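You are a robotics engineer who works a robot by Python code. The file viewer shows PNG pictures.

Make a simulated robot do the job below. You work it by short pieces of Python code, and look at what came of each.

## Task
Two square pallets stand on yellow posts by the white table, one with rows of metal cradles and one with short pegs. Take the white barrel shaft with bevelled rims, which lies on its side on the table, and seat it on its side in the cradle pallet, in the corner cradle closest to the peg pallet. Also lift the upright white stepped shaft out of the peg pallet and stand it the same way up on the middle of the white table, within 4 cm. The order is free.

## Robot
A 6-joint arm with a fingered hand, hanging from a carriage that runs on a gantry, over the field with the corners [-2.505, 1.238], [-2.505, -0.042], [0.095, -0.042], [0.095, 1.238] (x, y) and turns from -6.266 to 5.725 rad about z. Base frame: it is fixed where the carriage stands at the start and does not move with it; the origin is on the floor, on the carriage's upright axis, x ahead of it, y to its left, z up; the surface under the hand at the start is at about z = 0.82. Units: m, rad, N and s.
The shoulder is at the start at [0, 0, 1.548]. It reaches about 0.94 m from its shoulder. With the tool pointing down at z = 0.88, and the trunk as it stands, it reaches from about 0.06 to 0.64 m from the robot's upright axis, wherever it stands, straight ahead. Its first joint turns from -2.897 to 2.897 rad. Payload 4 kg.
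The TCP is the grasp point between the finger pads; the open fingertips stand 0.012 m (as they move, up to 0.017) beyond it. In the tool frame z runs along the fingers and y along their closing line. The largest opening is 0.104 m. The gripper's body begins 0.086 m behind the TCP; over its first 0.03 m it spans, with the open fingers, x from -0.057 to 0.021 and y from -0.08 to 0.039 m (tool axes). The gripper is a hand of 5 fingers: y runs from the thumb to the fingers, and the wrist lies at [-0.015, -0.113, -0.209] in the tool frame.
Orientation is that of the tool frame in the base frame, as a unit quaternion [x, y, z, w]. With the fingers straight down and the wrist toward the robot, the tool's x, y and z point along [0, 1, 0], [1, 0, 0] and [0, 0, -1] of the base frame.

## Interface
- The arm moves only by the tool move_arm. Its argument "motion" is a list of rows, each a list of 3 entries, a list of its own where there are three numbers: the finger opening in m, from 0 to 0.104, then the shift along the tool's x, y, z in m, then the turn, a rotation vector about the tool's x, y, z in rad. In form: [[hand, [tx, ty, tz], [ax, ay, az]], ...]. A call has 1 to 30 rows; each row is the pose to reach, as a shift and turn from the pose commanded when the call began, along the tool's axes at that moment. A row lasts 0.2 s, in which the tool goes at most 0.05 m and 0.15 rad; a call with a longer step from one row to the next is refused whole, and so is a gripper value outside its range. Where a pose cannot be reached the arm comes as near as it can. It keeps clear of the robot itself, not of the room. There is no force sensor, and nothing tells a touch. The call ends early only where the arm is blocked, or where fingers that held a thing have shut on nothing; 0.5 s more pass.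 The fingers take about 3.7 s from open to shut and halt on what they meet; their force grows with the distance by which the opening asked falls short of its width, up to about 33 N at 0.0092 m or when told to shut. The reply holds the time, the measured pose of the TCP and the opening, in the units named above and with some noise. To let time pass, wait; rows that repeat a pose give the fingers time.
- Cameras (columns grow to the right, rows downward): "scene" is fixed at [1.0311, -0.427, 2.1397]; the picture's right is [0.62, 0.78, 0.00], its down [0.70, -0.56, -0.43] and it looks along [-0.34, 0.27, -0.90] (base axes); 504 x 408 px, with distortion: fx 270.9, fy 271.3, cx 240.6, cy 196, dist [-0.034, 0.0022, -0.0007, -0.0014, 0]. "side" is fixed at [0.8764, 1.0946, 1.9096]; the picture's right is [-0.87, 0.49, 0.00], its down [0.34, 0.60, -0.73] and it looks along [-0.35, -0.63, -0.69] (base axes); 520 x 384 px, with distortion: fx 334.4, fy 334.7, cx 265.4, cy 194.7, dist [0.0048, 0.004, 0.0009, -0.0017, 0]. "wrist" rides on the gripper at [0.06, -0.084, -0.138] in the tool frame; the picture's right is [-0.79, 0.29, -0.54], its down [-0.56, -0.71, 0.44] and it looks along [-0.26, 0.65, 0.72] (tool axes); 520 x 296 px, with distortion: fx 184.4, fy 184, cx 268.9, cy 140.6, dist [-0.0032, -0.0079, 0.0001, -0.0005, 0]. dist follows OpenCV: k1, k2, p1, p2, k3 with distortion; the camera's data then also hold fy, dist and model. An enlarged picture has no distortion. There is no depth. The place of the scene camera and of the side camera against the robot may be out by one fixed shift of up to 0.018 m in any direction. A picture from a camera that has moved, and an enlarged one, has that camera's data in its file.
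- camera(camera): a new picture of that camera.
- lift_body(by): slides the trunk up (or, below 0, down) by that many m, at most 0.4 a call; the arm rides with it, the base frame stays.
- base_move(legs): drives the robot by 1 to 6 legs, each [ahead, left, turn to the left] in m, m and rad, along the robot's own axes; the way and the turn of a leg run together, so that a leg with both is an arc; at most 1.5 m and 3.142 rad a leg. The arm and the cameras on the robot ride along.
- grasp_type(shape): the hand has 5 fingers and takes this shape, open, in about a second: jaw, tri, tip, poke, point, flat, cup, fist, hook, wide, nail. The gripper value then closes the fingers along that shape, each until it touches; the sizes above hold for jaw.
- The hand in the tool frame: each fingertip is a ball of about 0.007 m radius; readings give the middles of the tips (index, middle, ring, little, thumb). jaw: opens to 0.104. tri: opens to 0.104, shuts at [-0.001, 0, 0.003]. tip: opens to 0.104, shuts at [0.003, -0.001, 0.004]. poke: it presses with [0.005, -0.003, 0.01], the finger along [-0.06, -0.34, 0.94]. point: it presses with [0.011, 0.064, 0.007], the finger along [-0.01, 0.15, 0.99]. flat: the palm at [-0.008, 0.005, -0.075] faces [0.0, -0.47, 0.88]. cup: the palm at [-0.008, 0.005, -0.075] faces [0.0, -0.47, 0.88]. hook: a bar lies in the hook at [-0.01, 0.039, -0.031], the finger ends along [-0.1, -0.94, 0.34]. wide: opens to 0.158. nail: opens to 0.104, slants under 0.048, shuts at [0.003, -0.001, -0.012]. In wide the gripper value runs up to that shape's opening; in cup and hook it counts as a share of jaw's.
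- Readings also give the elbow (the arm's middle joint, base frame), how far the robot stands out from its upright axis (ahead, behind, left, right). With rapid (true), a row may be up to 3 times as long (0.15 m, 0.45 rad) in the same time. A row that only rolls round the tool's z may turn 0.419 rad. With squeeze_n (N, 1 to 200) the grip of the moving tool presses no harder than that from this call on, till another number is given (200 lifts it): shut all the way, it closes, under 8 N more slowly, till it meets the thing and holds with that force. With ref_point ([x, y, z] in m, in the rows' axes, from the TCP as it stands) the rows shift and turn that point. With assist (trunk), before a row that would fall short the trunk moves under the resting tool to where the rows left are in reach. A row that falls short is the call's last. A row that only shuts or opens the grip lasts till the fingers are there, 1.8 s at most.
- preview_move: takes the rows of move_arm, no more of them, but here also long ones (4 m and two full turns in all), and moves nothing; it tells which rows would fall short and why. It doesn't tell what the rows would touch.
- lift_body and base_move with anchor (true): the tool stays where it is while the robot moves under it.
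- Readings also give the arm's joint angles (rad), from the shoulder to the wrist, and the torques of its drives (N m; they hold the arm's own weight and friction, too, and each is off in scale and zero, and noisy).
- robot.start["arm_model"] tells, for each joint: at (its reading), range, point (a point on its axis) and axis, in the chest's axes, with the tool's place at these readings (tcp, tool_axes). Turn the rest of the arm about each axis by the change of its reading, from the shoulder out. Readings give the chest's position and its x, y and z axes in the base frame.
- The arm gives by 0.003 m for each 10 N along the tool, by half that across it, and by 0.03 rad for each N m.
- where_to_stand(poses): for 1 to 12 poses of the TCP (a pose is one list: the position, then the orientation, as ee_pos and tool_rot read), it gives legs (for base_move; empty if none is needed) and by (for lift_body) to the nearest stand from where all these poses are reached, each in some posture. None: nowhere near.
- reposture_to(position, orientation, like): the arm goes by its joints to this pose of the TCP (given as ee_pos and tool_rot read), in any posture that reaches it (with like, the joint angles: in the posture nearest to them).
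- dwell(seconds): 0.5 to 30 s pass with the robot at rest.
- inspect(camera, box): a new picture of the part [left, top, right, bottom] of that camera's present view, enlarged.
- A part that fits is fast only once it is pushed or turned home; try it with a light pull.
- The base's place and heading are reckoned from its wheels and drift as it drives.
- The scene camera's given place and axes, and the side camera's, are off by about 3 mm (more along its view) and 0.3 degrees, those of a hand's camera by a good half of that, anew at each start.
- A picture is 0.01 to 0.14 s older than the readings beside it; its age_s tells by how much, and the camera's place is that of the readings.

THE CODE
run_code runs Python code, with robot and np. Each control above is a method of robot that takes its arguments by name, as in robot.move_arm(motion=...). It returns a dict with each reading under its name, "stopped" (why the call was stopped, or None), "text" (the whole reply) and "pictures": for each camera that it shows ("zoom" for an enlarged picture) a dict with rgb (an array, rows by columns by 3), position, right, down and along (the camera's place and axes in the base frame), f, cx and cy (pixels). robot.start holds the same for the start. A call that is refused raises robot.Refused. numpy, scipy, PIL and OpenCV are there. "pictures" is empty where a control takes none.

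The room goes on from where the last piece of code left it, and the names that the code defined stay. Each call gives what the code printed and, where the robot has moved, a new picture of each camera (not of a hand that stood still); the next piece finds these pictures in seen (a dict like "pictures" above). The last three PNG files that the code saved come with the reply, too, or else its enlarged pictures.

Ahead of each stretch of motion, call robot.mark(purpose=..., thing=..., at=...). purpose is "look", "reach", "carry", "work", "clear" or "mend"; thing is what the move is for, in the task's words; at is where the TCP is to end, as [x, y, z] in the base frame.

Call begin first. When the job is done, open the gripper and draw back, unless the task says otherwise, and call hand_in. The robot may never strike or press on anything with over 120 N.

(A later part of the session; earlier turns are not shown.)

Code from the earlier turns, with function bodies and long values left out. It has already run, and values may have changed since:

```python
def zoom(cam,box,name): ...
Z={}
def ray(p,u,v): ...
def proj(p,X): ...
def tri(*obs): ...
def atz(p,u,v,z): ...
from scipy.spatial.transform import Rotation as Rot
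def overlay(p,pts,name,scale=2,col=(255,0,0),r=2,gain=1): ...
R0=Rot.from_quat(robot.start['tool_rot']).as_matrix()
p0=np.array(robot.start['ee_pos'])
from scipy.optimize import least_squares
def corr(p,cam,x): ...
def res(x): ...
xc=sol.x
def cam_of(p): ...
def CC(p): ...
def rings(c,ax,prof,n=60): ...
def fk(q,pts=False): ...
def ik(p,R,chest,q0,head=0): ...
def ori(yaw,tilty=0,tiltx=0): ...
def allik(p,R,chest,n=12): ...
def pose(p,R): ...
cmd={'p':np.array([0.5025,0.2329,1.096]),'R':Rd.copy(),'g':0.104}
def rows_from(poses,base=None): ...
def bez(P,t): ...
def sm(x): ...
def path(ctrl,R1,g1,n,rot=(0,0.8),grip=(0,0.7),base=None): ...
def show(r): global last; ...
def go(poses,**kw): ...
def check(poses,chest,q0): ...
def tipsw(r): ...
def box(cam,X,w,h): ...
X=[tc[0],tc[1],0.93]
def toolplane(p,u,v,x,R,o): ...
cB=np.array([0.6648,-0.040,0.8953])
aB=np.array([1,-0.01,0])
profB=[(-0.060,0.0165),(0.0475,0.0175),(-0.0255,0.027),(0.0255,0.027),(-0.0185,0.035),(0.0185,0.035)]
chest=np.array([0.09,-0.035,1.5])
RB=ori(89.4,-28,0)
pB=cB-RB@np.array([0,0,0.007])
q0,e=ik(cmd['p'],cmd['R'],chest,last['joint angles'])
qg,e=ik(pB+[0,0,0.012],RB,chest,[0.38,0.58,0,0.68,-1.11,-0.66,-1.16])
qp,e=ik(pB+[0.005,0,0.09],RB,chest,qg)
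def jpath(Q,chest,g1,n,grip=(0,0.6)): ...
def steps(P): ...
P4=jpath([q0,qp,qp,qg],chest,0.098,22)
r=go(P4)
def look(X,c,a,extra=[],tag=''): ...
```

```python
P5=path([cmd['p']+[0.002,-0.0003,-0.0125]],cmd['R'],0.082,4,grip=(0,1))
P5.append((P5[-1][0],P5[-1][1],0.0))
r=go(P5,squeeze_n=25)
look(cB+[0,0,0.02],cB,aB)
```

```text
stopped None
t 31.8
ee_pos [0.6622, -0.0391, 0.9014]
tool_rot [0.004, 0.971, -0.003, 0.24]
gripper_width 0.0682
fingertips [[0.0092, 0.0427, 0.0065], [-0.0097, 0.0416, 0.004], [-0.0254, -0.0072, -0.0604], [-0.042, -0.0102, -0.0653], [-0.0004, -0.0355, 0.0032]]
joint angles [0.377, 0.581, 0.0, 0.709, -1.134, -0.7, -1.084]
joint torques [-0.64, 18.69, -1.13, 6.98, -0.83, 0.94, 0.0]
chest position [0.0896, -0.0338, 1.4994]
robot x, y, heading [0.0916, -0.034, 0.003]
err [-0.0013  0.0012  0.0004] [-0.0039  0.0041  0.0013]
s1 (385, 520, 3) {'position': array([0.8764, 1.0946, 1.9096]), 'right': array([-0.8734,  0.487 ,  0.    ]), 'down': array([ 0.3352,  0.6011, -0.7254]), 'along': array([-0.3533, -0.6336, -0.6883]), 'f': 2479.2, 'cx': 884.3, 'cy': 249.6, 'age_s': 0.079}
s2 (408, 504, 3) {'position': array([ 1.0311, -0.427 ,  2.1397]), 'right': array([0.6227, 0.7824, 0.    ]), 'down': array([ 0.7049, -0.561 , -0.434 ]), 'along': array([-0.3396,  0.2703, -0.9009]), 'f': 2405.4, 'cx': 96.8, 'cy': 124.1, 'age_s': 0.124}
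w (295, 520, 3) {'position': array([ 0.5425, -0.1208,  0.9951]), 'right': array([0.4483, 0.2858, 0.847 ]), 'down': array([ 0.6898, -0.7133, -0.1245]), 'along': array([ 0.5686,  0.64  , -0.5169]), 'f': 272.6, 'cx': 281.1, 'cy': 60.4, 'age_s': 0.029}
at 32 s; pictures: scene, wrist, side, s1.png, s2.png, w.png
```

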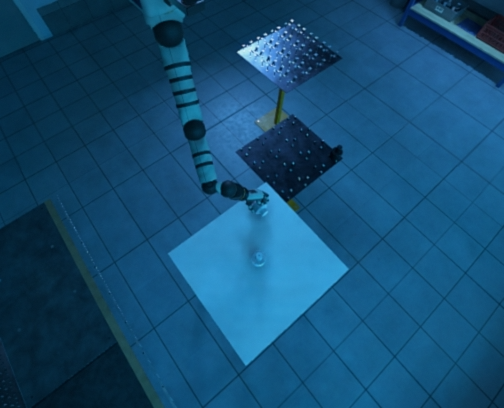

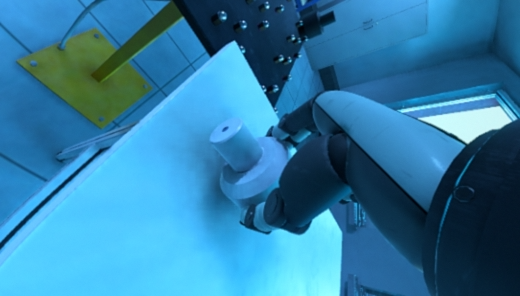

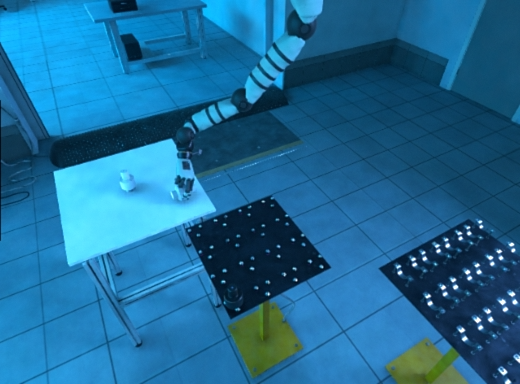

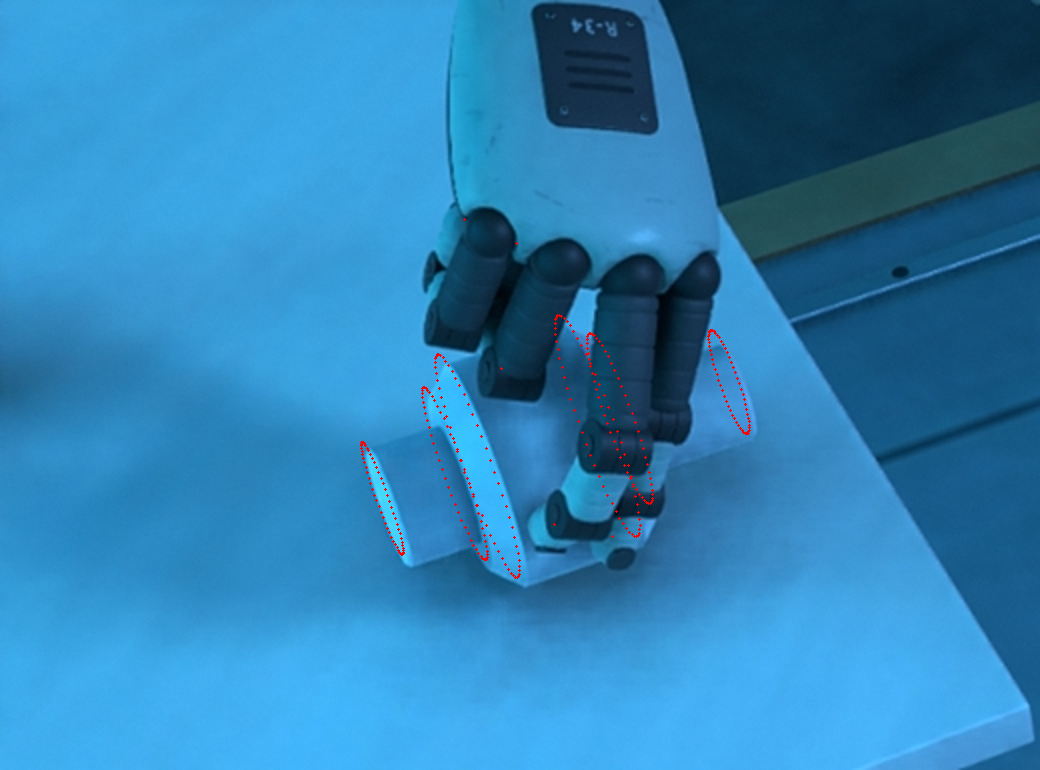

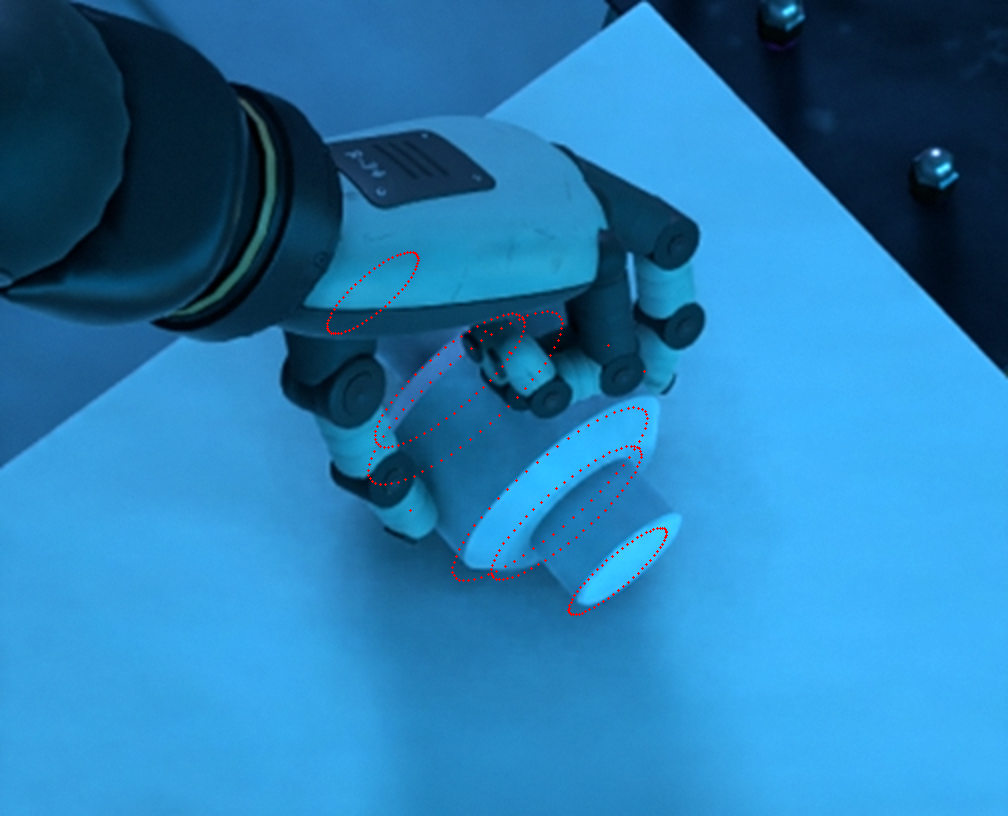

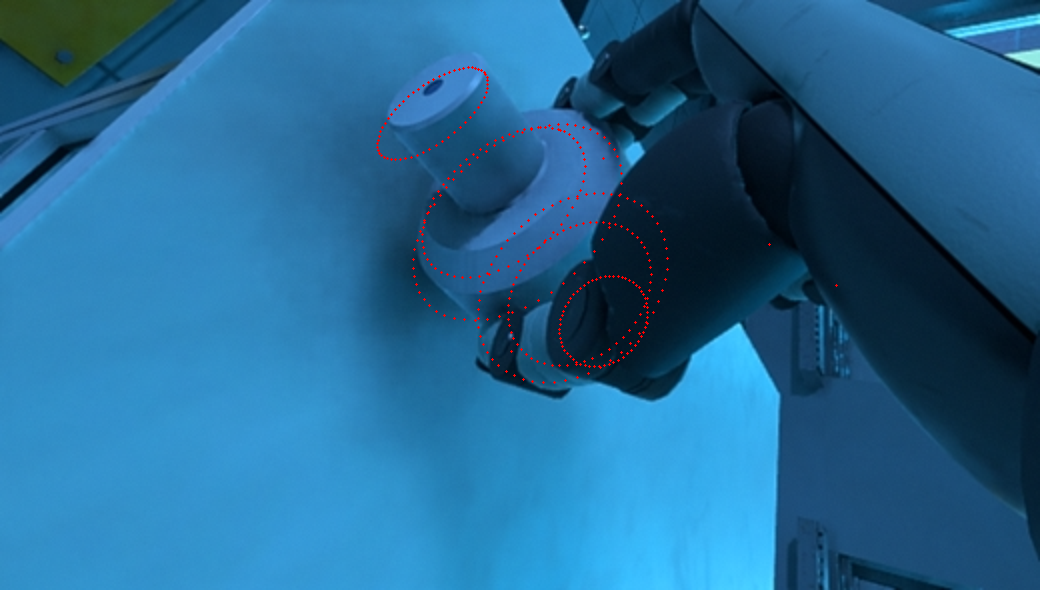

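```python
cC=np.array([0.0645,0.729,0.867])
robot.mark(purpose='carry',thing='white barrel shaft',at=(cC+[-0.0025,-0.004,0.006]).tolist())
r=go(path([cmd['p']+[-0.003,0.003,0.06]],cmd['R'],0.0,6))
c1=cB+[-0.003,0.0075,0.06]
look(c1+[0,0,0.02],c1,aB)
for b in [(-0.1,0.215),(-0.15,0.25),(-0.2,0.3),(-0.05,0.25),(-0.12,0.27)]:
    ch=np.array([b[0],b[1],1.5])
    print(b,allik(cC+[0,0,0.005],RB,ch,3),allik(cC+[0,0,0.09],RB,ch,3))
```

```text
stopped None
t 33.5
ee_pos [0.6583, -0.0349, 0.9606]
tool_rot [0.004, 0.971, -0.003, 0.24]
gripper_width 0.0644
fingertips [[0.0091, 0.0437, 0.006], [-0.0097, 0.0416, 0.004], [-0.027, -0.0045, -0.0649], [-0.0429, -0.0064, -0.07], [0.002, -0.0351, 0.0027]]
joint angles [0.382, 0.559, 0.0, 0.976, -1.351, -0.78, -0.773]
joint torques [0.52, 21.24, -0.99, 7.95, -0.37, 1.57, -0.06]
chest position [0.0894, -0.0337, 1.4994]
robot x, y, heading [0.0916, -0.0339, 0.003]
err [-0.0022  0.0024 -0.0004] [-0.0039  0.0041  0.0013]
s1 (385, 520, 3) {'position': array([0.8764, 1.0946, 1.9096]), 'right': array([-0.8734,  0.487 ,  0.    ]), 'down': array([ 0.3352,  0.6011, -0.7254]), 'along': array([-0.3533, -0.6336, -0.6883]), 'f': 2483.1, 'cx': 892.6, 'cy': 316.4, 'age_s': 0.105}
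s2 (408, 504, 3) {'position': array([ 1.0311, -0.427 ,  2.1397]), 'right': array([0.6227, 0.7824, 0.    ]), 'down': array([ 0.7049, -0.561 , -0.434 ]), 'along': array([-0.3396,  0.2703, -0.9009]), 'f': 2405.4, 'cx': 79.4, 'cy': 177.2, 'age_s': 0.083}
w (295, 520, 3) {'position': array([ 0.5411, -0.1169,  1.0546]), 'right': array([0.4489, 0.2858, 0.8466]), 'down': array([ 0.6894, -0.7135, -0.1247]), 'along': array([ 0.5684,  0.6397, -0.5173]), 'f': 272.6, 'cx': 281.1, 'cy': 60.4, 'age_s': 0.022}
(-0.1, 0.215) [[-1.45, 0.16, 0.0, 1.31, 0.41, -0.69, -0.66]] [[-1.48, 0.15, 0.0, 1.59, 0.58, -0.93, -0.85]]
(-0.15, 0.25) [[-1.29, 0.09, 0.0, 1.4, 0.26, -0.7, -0.69]] [[-1.31, 0.08, 0.0, 1.67, 0.38, -0.95, -0.82]]
(-0.2, 0.3) [[-1.07, 0.01, 0.0, 1.48, 0.06, -0.71, -0.72]] [[-1.08, 0.0, 0.0, 1.76, 0.09, -0.97, -0.75]]
(-0.05, 0.25) [[-1.61, 0.05, 0.0, 1.44, 0.56, -0.71, -0.66]] [[-1.65, 0.06, 0.0, 1.7, 0.79, -0.93, -0.92]]
(-0.12, 0.27) [[-1.37, 0.01, 0.0, 1.48, 0.34, -0.71, -0.69]] [[-1.4, 0.01, 0.0, 1.75, 0.49, -0.96, -0.85]]
at 33 s; pictures: scene, wrist, side, s1.png, s2.png, w.png
```

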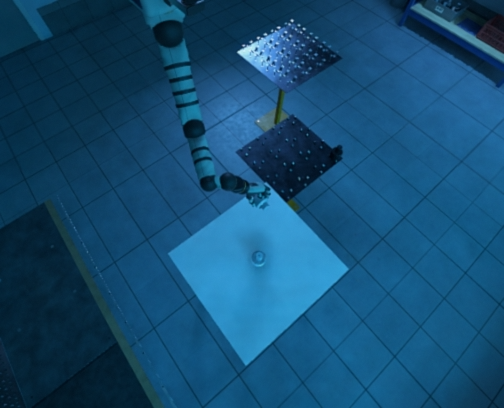

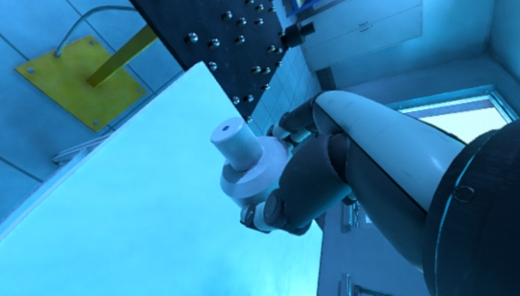

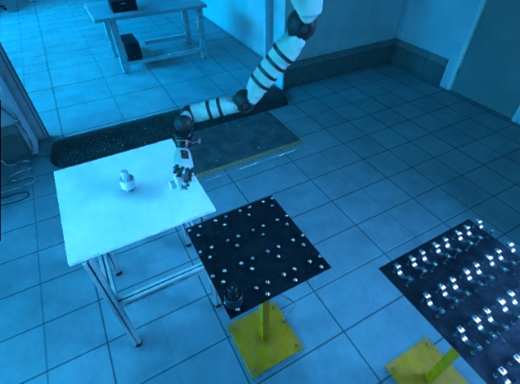

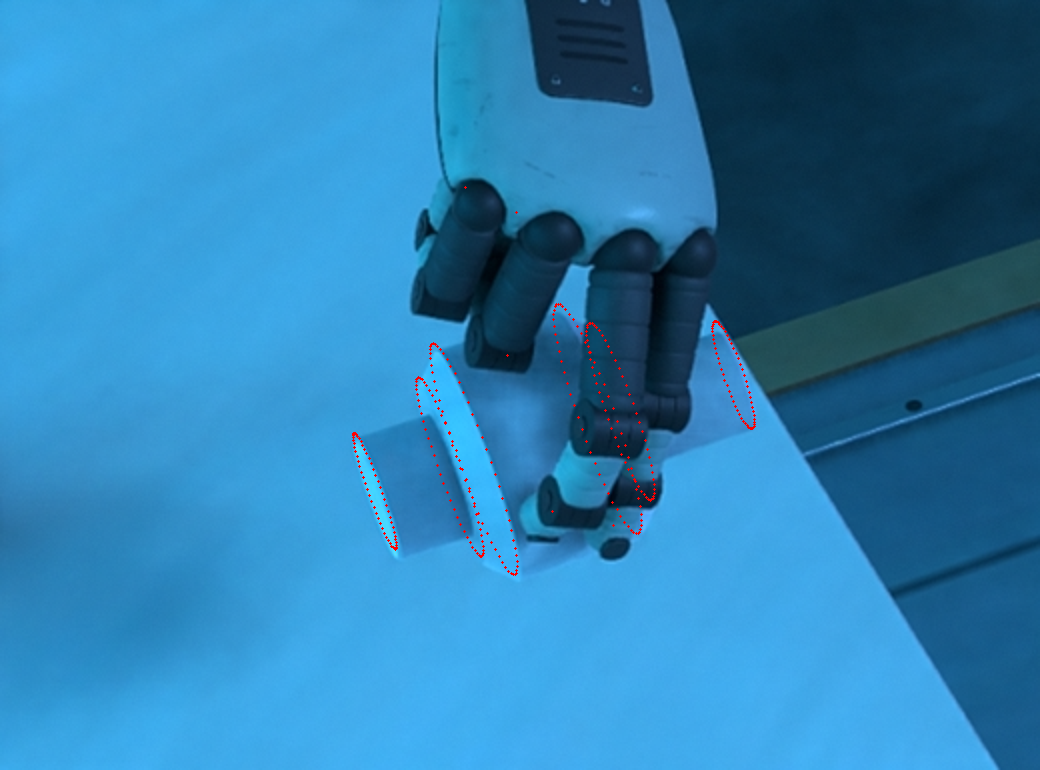

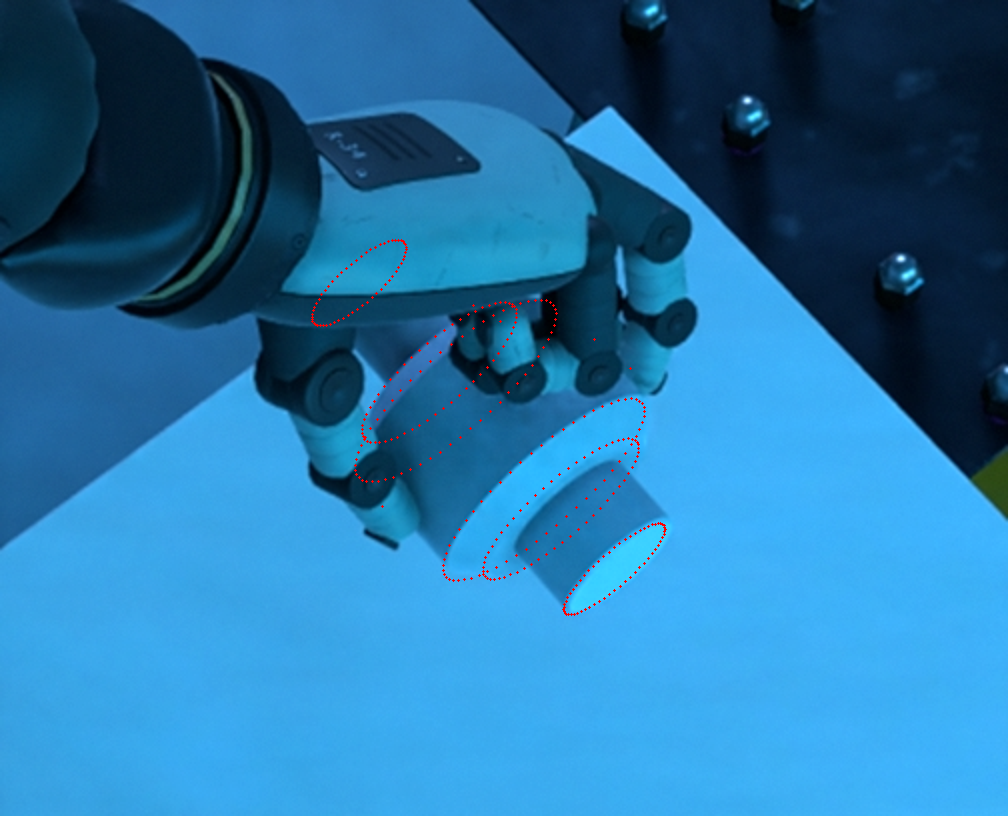

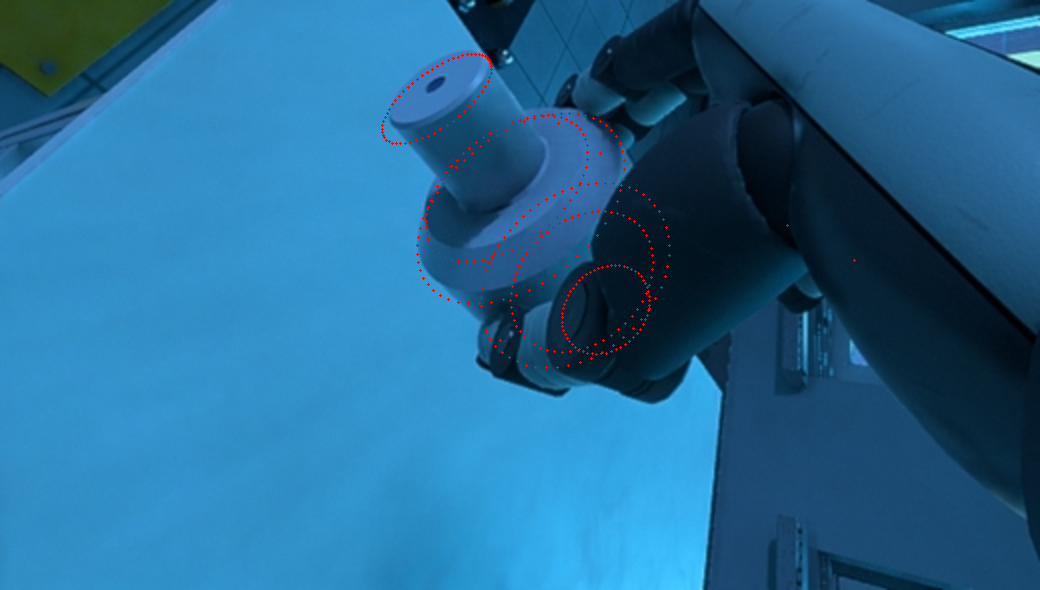

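```python
leg=np.array([-0.2,0.25,0])
r=robot.base_move(legs=[leg.tolist()]);cmd['p']=cmd['p']+leg;show(r)
chest=chest+leg
c2=c1+leg+[0,0.0015,-0.001]
look(c2+[0,0,0.02],c2,aB)
off=c2-cmd['p'];print(off)
RC=ori(90,-28,0)
pC=cC-off
P6=path([[0.28,0.52,0.975],[pC[0],pC[1],0.98],[pC[0],pC[1],0.97],pC+[0,0,0.048]],RC,0.0,24)
print(steps(P6));q=check(P6,chest,last['joint angles'])
print(robot.preview_move(motion=rows_from(P6+[(pC,RC,0)]))['text'])
```

```text
stopped None
t 36.2
ee_pos [0.461, 0.2163, 0.9601]
tool_rot [0.007, 0.971, -0.002, 0.239]
gripper_width 0.0643
fingertips [[0.0083, 0.0439, 0.0076], [-0.0097, 0.0416, 0.004], [-0.027, -0.0045, -0.0649], [-0.0429, -0.0064, -0.07], [0.0002, -0.0365, 0.0032]]
joint angles [0.382, 0.559, 0.0, 0.974, -1.351, -0.78, -0.773]
joint torques [-0.17, 21.15, -0.91, 8.51, -0.26, 1.49, -0.08]
chest position [-0.1104, 0.2213, 1.501]
robot x, y, heading [-0.1119, 0.2218, -0.003]
err [ 0.0005  0.0036 -0.0009] [-0.0005  0.006  -0.0041]
s1 (385, 520, 3) {'position': array([0.8764, 1.0946, 1.9096]), 'right': array([-0.8734,  0.487 ,  0.    ]), 'down': array([ 0.3352,  0.6011, -0.7254]), 'along': array([-0.3533, -0.6336, -0.6883]), 'f': 2479.2, 'cx': 381.5, 'cy': 167.8, 'age_s': 0.11}
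s2 (408, 504, 3) {'position': array([ 1.0311, -0.427 ,  2.1397]), 'right': array([0.6227, 0.7824, 0.    ]), 'down': array([ 0.7049, -0.561 , -0.434 ]), 'along': array([-0.3396,  0.2703, -0.9009]), 'f': 2391.4, 'cx': -18.0, 'cy': 663.9, 'age_s': 0.088}
w (295, 520, 3) {'position': array([0.3406, 0.1354, 1.055 ]), 'right': array([0.4506, 0.284 , 0.8463]), 'down': array([ 0.6865, -0.7163, -0.1252]), 'along': array([ 0.5707,  0.6374, -0.5178]), 'f': 272.6, 'cx': 281.1, 'cy': 60.4, 'age_s': 0.027}
[ 0.0013  0.0063 -0.0067]
(np.float64(0.042113171458926506), 0.0008172947688056336)
[0.459 0.216 0.961] 0.0 [ 0.38  0.55  0.99 -1.35 -0.78 -0.77] 0.0
[0.454 0.224 0.961] 0.0 [ 0.37  0.53  1.03 -1.36 -0.78 -0.74] 0.0
[0.446 0.238 0.962] 0.0 [ 0.35  0.49  1.1  -1.37 -0.79 -0.69] 0.0
[0.435 0.256 0.963] 0.0 [ 0.32  0.44  1.18 -1.38 -0.8  -0.64] 0.0
[0.421 0.277 0.964] 0.0 [ 0.29  0.39  1.28 -1.39 -0.81 -0.59] 0.0
[0.405 0.302 0.965] 0.0 [ 0.24  0.34  1.37 -1.38 -0.82 -0.53] 0.0
[0.386 0.33  0.966] 0.0 [ 0.18  0.28  1.47 -1.37 -0.83 -0.48] 0.0
[0.366 0.36  0.967] 0.0 [ 0.11  0.22  1.56 -1.33 -0.85 -0.44] 0.0
[0.344 0.391 0.968] 0.0 [ 0.03  0.16  1.65 -1.27 -0.88 -0.41] 0.0
[0.32  0.424 0.97 ] 0.0 [-0.07  0.1   1.72 -1.19 -0.91 -0.39] 0.0
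[0.295 0.457 0.971] 0.0 [-0.18  0.04  1.79 -1.07 -0.94 -0.4 ] 0.0
[0.269 0.49  0.972] 0.0 [-0.32 -0.    1.83 -0.92 -0.96 -0.43] 0.0
[0.243 0.523 0.972] 0.0 [-0.47 -0.04  1.87 -0.73 -0.99 -0.48] 0.0
[0.216 0.555 0.973] 0.0 [-0.64 -0.06  1.88 -0.51 -1.01 -0.55] 0.0
[0.19  0.586 0.973] 0.0 [-0.81 -0.06  1.88 -0.27 -1.02 -0.63] 0.0
[0.165 0.615 0.972] 0.0 [-0.97 -0.05  1.86 -0.05 -1.02 -0.71] 0.0
[0.141 0.642 0.971] 0.0 [-1.12 -0.02  1.82  0.14 -1.02 -0.77] 0.0
[0.118 0.666 0.969] 0.0 [-1.23  0.02  1.78  0.29 -1.   -0.81] 0.0
[0.098 0.688 0.966] 0.0 [-1.32  0.06  1.72  0.4  -0.98 -0.84] 0.0
[0.08  0.706 0.96 ] 0.0 [-1.39  0.1   1.67  0.47 -0.96 -0.84] 0.0
[0.068 0.718 0.949] 0.0 [-1.43  0.12  1.6   0.49 -0.92 -0.82] 0.0
[0.064 0.722 0.935] 0.0 [-1.44  0.13  1.55  0.47 -0.87 -0.79] 0.0
[0.063 0.723 0.925] 0.0 [-1.44  0.13  1.52  0.45 -0.85 -0.77] 0.0
[0.063 0.723 0.922] 0.0 [-1.43  0.13  1.51  0.45 -0.84 -0.76] 0.0
every row is in reach
fingertips at the last pose, as now bent (base frame): [[0.06, 0.773, 0.864], [0.076, 0.771, 0.875], [0.059, 0.724, 0.944], [0.07, 0.722, 0.956], [0.066, 0.693, 0.872]]
at 36 s; pictures: scene, wrist, side, s1.png, s2.png, w.png
```

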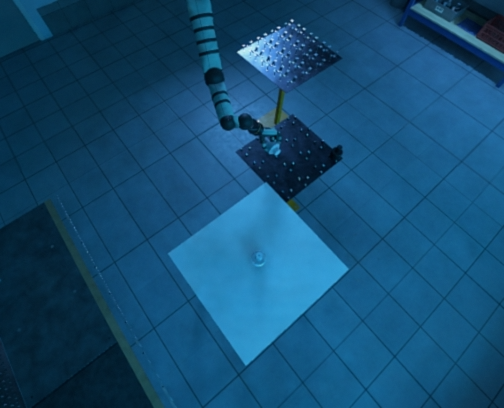

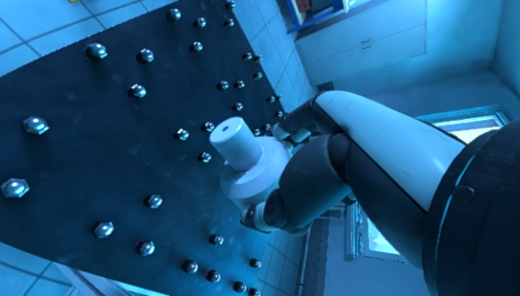

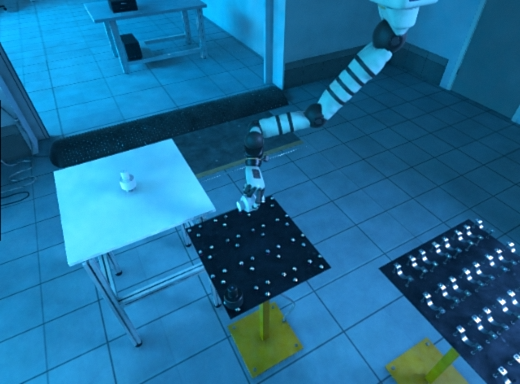

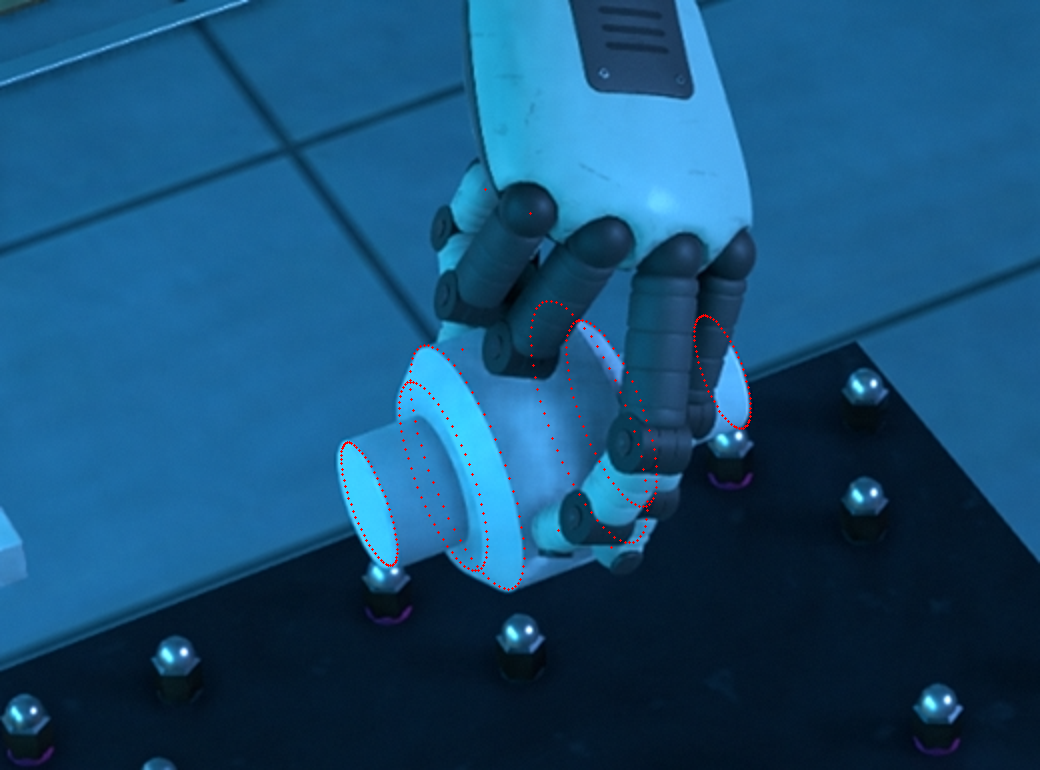

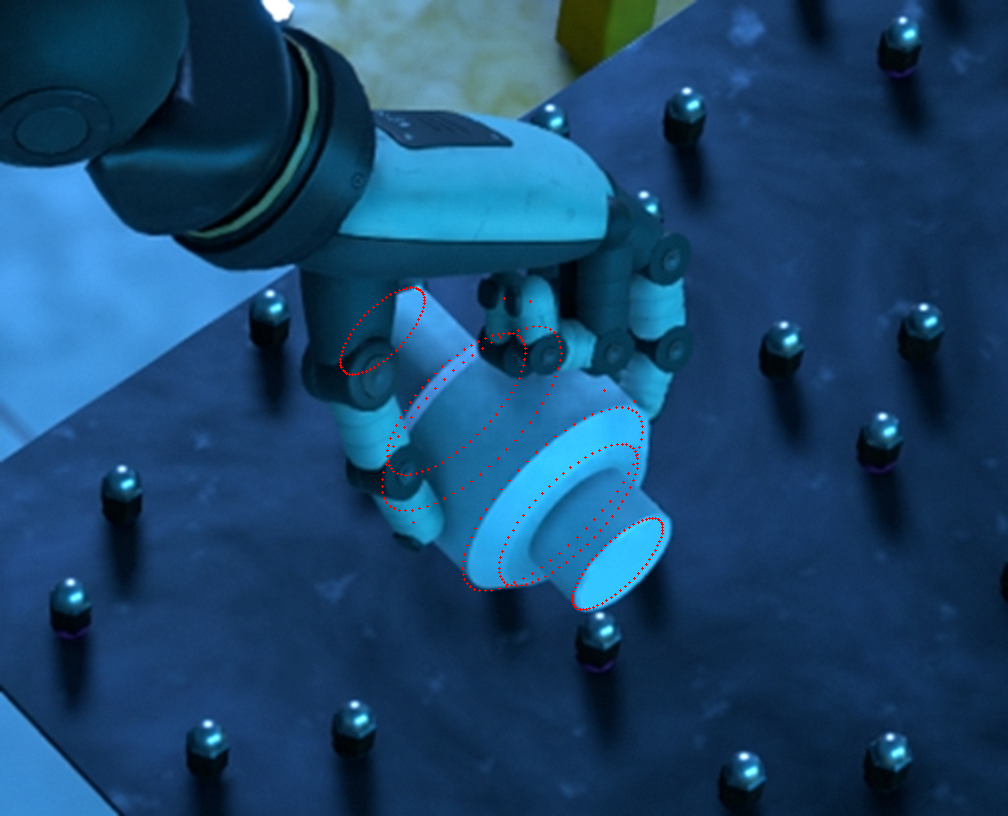

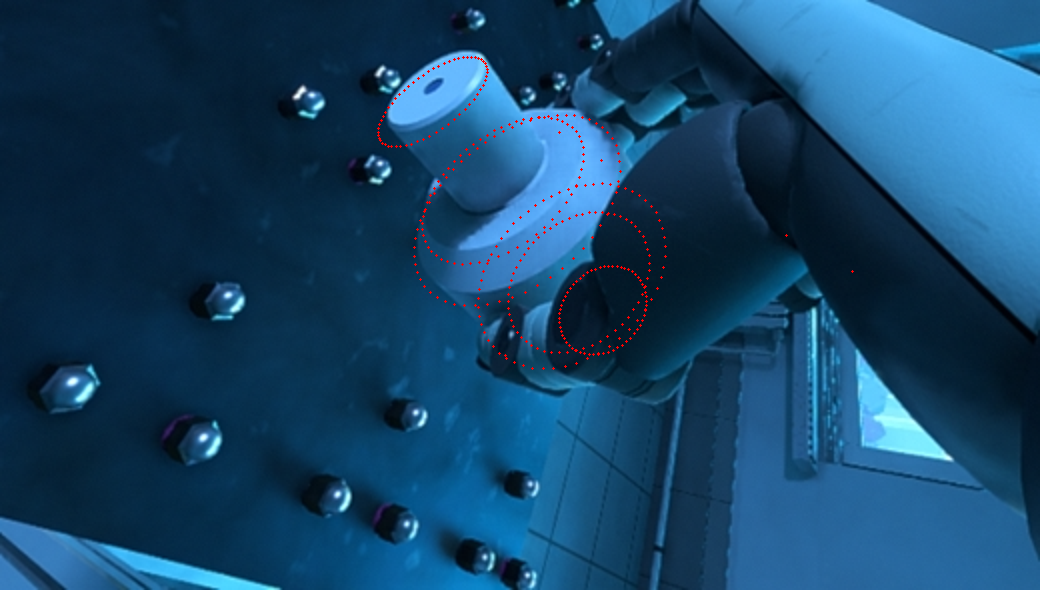

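```python
XC=cC+[0,0,0.025]
Z['ce1']=zoom('side',box('side',XC,70,52),'ce1');Z['ce2']=zoom('scene',box('scene',XC,56,46),'ce2')
r=go(P6)
screws=xc[21:].reshape(-1,3)[-17:-9]
look(XC,cC+[0,0,0.048],[1,0,0],extra=screws)
```

```text
ce1 (385, 520, 3) {'position': array([0.8764, 1.0946, 1.9096]), 'right': array([-0.8734,  0.487 ,  0.    ]), 'down': array([ 0.3352,  0.6011, -0.7254]), 'along': array([-0.3533, -0.6336, -0.6883]), 'f': 2479.2, 'cx': -827.4, 'cy': -312.4, 'age_s': 0.11}
ce2 (408, 504, 3) {'position': array([ 1.0311, -0.427 ,  2.1397]), 'right': array([0.6227, 0.7824, 0.    ]), 'down': array([ 0.7049, -0.561 , -0.434 ]), 'along': array([-0.3396,  0.2703, -0.9009]), 'f': 2337.5, 'cx': -162.1, 'cy': 1273.2, 'age_s': 0.088}
stopped None
t 41.5
ee_pos [0.0657, 0.7289, 0.9235]
tool_rot [0.0, 0.97, 0.001, 0.241]
gripper_width 0.0643
fingertips [[0.0084, 0.0438, 0.0064], [-0.0097, 0.0416, 0.004], [-0.027, -0.0045, -0.0649], [-0.0429, -0.0064, -0.07], [0.0002, -0.0365, 0.0032]]
joint angles [-1.433, 0.129, 0.0, 1.504, 0.44, -0.841, -0.759]
joint torques [0.16, 15.01, -0.93, 10.31, -0.25, 1.43, -0.04]
chest position [-0.1104, 0.2213, 1.501]
robot x, y, heading [-0.112, 0.2219, -0.003]
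err [0.0025 0.0062 0.0018] [0.0019 0.0016 0.0005]
s1 (385, 520, 3) {'position': array([0.8764, 1.0946, 1.9096]), 'right': array([-0.8734,  0.487 ,  0.    ]), 'down': array([ 0.3352,  0.6011, -0.7254]), 'along': array([-0.3533, -0.6336, -0.6883]), 'f': 2479.2, 'cx': -827.4, 'cy': -312.4, 'age_s': 0.12}
s2 (408, 504, 3) {'position': array([ 1.0311, -0.427 ,  2.1397]), 'right': array([0.6227, 0.7824, 0.    ]), 'down': array([ 0.7049, -0.561 , -0.434 ]), 'along': array([-0.3396,  0.2703, -0.9009]), 'f': 2337.5, 'cx': -162.1, 'cy': 1273.2, 'age_s': 0.099}
w (295, 520, 3) {'position': array([-0.0518,  0.6467,  1.0167]), 'right': array([0.4434, 0.29  , 0.8481]), 'down': array([ 0.6968, -0.7068, -0.1226]), 'along': array([ 0.5638,  0.6453, -0.5155]), 'f': 272.6, 'cx': 281.1, 'cy': 60.4, 'age_s': 0.038}
at 42 s; pictures: scene, wrist, side, s1.png, s2.png, w.png
```

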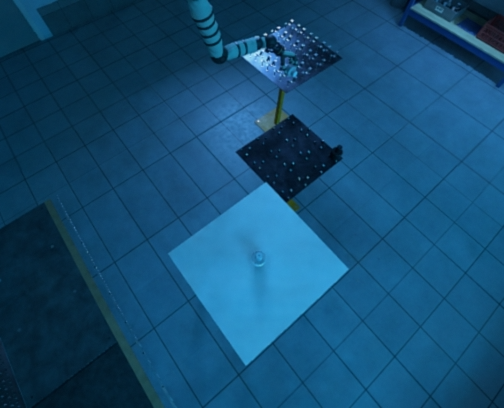

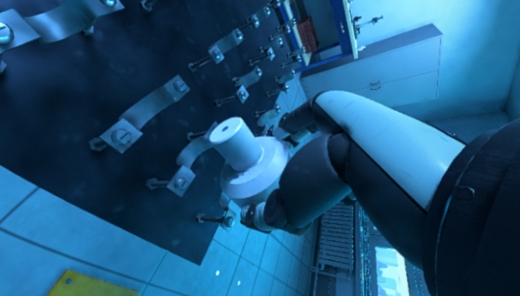

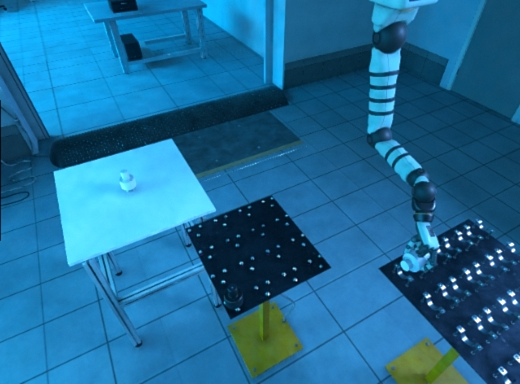

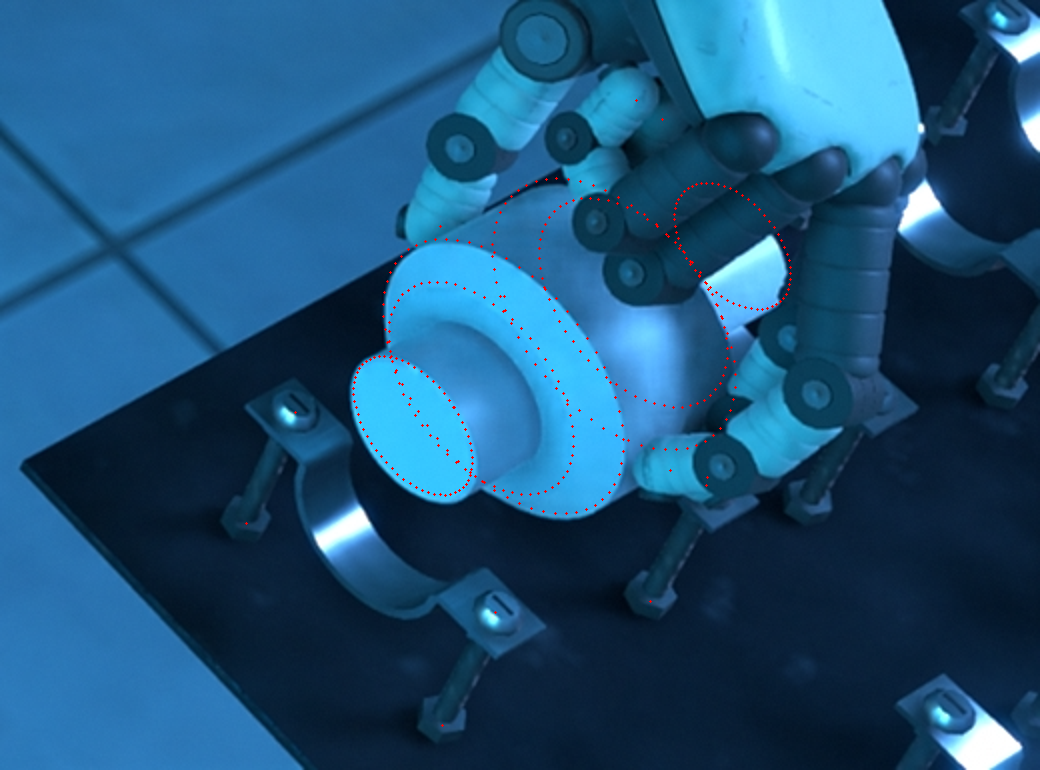

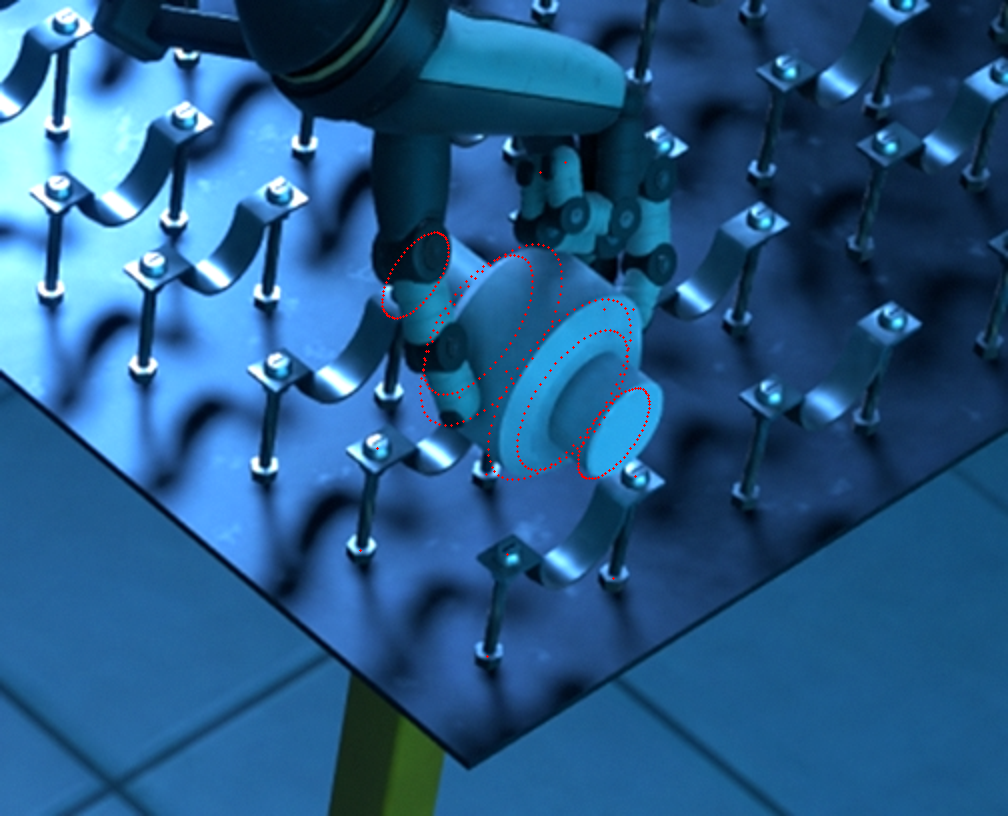

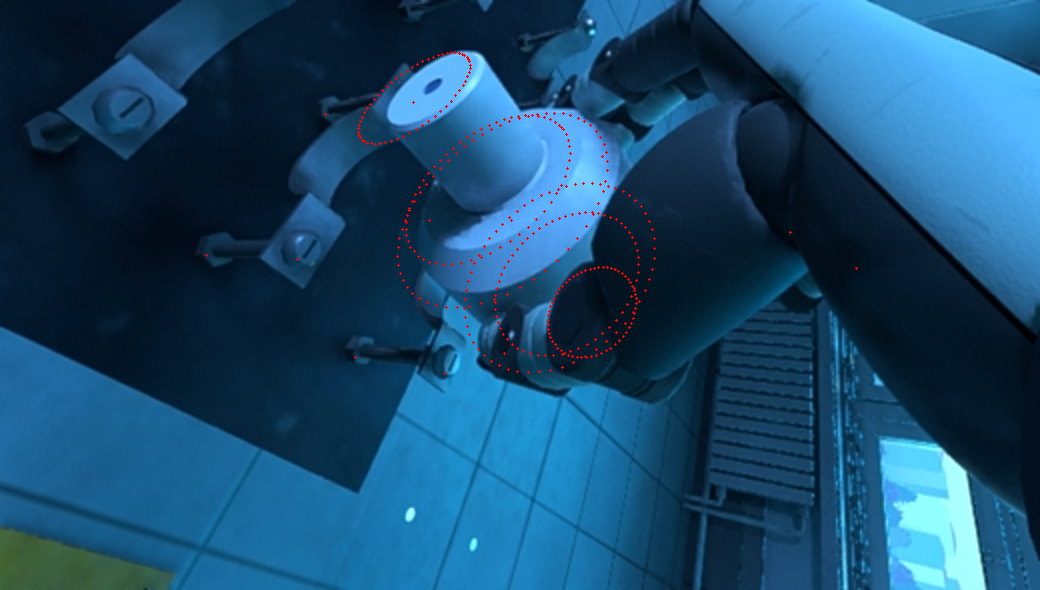

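```python
s1,s2=CC(Z['s1']),CC(Z['s2'])
h=lambda u,v:((u+0.5)/2-0.5,(v+0.5)/2-0.5)
E=tri((s1,*h(413,429)),(s2,*h(624,430)));print('end',E)
G=tri((s1,*h(505.5,380.5)),(s2,*h(570,385.5)));print('ring',G)
for a,b in [((245,406),(507,582)),((294,379),(477,557)),((497,658),(637,503)),((546,626),(664,481)),((486,568),(606,479)),((438,596),(637,503)),((497,658),(664,481))]:
    print('tab',tri((s1,*h(*a)),(s2,*h(*b))))
print([atz(s1,*h(*a),0.8675) for a in [(245,406),(294,379),(302,461),(351,432),(438,596),(486,568),(497,658),(546,626)]])
J=CC(Z['j'])
print([atz(J,*a,0.8675) for a in [(221,94),(246,79),(259,129),(284,114),(322,189),(346,175),(360,225),(386,209)]])
# wrist camera tied to the cradle's screws
W=dict(Z['w']);obs=[(screws[2],(304,248)),(screws[6],(211,249)),(screws[0],(447,361)),(screws[4],(355,349))]
def fw(d):
    q=dict(W);q['position']=W['position']+d
    return np.concatenate([proj(q,X_)-h(*u) for X_,u in obs]+[d/0.003])
d=least_squares(fw,np.zeros(3)).x;print(d,fw(d));W['position']=W['position']+d
o,v=ray(W,*h(433,86));print('far end',o+v*(E[0][0]-0.108-o[0])/v[0])
```

```text
end (array([0.1148, 0.7307, 0.9178]), [0.0001, 0.0001])
ring (array([0.0853, 0.7314, 0.9177]), [0.0002, 0.0002])
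tab (array([0.1091, 0.688 , 0.8691]), [0.0003, 0.0003])
tab (array([0.0925, 0.688 , 0.8691]), [0.0003, 0.0003])
tab (array([0.1001, 0.7663, 0.8568]), [0.0006, 0.0006])
tab (array([0.1019, 0.7713, 0.8722]), [0.0065, 0.0065])
tab (array([0.0945, 0.7517, 0.8719]), [0.0006, 0.0006])
tab (array([0.111 , 0.7519, 0.8722]), [0.0008, 0.0008])
tab (array([0.1082, 0.77  , 0.8694]), [0.0003, 0.0003])
[array([0.1075, 0.6873, 0.8675]), array([0.0909, 0.6873, 0.8675]), array([0.107 , 0.7061, 0.8675]), array([0.0901, 0.7058, 0.8675]), array([0.1066, 0.7502, 0.8675]), array([0.0905, 0.7502, 0.8675]), array([0.1072, 0.7695, 0.8675]), array([0.0902, 0.7688, 0.8675])]
[array([0.0345, 0.6874, 0.8675]), array([0.018 , 0.6869, 0.8675]), array([0.034 , 0.7098, 0.8675]), array([0.0177, 0.7094, 0.8675]), array([0.034 , 0.7466, 0.8675]), array([0.0188, 0.7465, 0.8675]), array([0.034 , 0.768 , 0.8675]), array([0.0173, 0.7677, 0.8675])]
[ 0.0002 -0.0034  0.0011] [-1.0183  0.6474  0.4372 -1.5396 -0.4074  1.1319  1.3774 -0.0949  0.0585
 -1.1208  0.379 ]
far end [0.0068 0.7313 0.9176]
at 42 s; pictures: none, as the robot has not moved
```

```python
def atx(p,u,v,x):
    o,d=ray(p,u,v);return o+d*(x-o[0])/d[0]
print(np.array([atx(s1,*h(*a),0.1087) for a in [(297,480),(301,520),(320,555),(350,590),(385,612),(410,617),(430,606)]]))
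def half(x,y,z,r): 
    t=np.linspace(np.pi,2*np.pi,20);return [[x,y+r*np.cos(a),z+r*np.sin(a)] for a in t]
pts=half(0.1087,0.729,0.867,0.019)+half(0.0922,0.729,0.867,0.019)+half(0.0354,0.728,0.867,0.016)+half(0.0192,0.728,0.867,0.016)
overlay(J,pts,'j',r=1,gain=1.4)
```

```text
[[0.1087 0.7079 0.8628]
 [0.1087 0.7131 0.8523]
 [0.1087 0.7212 0.8477]
 [0.1087 0.7317 0.8464]
 [0.1087 0.7417 0.8504]
 [0.1087 0.7476 0.8563]
 [0.1087 0.7506 0.8652]]
at 42 s; pictures: j.png
```

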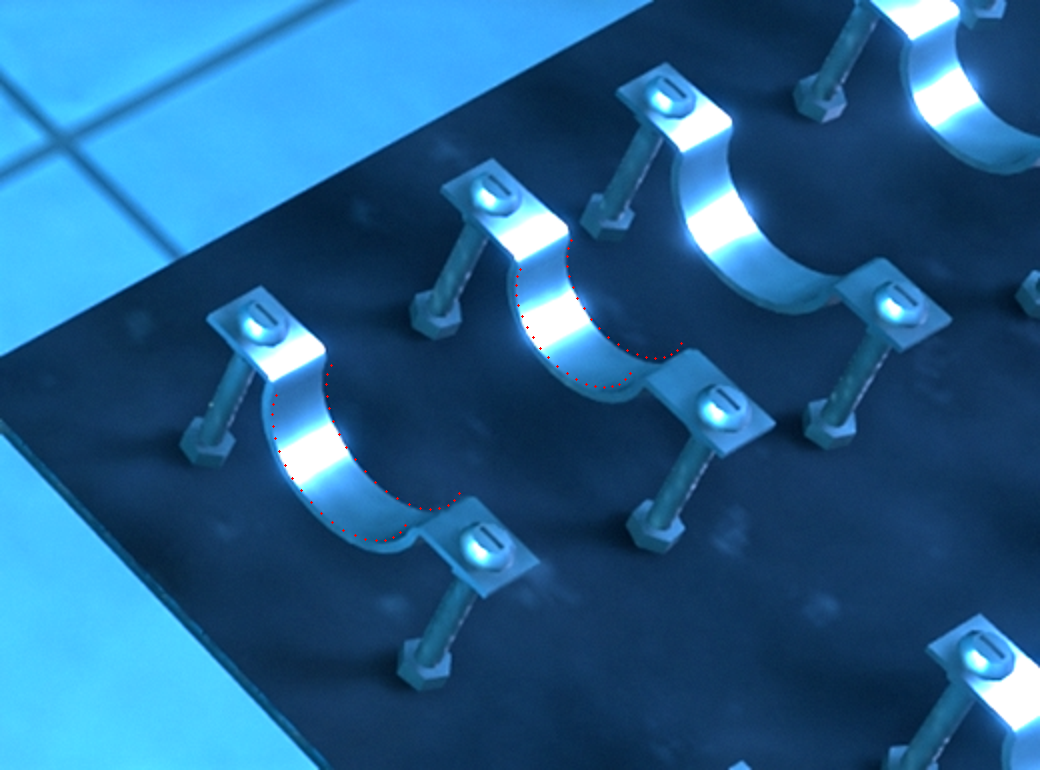

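```python
d=np.array([-0.003,-0.0023,0]);p=cmd['p']
P7=path([p+d+[0,0,-0.004],p+d+[0,0,-0.006],p+d+[0,0,-0.01],p+d+[0,0,-0.051]],cmd['R'],0.0,10)
r=go(P7)
cS=np.array([0.0638,0.7288,0.866])
look(XC,cS,[1,0,0],extra=screws)
```

```text
stopped None
t 44.0
ee_pos [0.0622, 0.7268, 0.8717]
tool_rot [0.0, 0.971, 0.001, 0.241]
gripper_width 0.0639
fingertips [[0.0084, 0.0438, 0.0064], [-0.0097, 0.0416, 0.004], [-0.027, -0.0045, -0.0649], [-0.0429, -0.0064, -0.07], [0.0002, -0.0365, 0.0032]]
joint angles [-1.428, 0.134, 0.0, 1.337, 0.374, -0.693, -0.67]
joint torques [-0.25, 14.71, -0.89, 10.33, -0.14, 1.54, -0.05]
chest position [-0.1104, 0.2213, 1.501]
robot x, y, heading [-0.112, 0.2219, -0.003]
err [0.002  0.0064 0.001 ] [0.0019 0.0021 0.0005]
s1 (385, 520, 3) {'position': array([0.8764, 1.0946, 1.9096]), 'right': array([-0.8734,  0.487 ,  0.    ]), 'down': array([ 0.3352,  0.6011, -0.7254]), 'along': array([-0.3533, -0.6336, -0.6883]), 'f': 2479.2, 'cx': -827.4, 'cy': -312.4, 'age_s': 0.076}
s2 (408, 504, 3) {'position': array([ 1.0311, -0.427 ,  2.1397]), 'right': array([0.6227, 0.7824, 0.    ]), 'down': array([ 0.7049, -0.561 , -0.434 ]), 'along': array([-0.3396,  0.2703, -0.9009]), 'f': 2337.5, 'cx': -162.1, 'cy': 1273.2, 'age_s': 0.121}
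w (295, 520, 3) {'position': array([-0.0556,  0.6434,  0.9658]), 'right': array([0.4445, 0.2892, 0.8478]), 'down': array([ 0.6965, -0.7068, -0.124 ]), 'along': array([ 0.5634,  0.6455, -0.5156]), 'f': 272.6, 'cx': 281.1, 'cy': 60.4, 'age_s': 0.027}
at 44 s; pictures: scene, wrist, side, s1.png, s2.png, w.png
```

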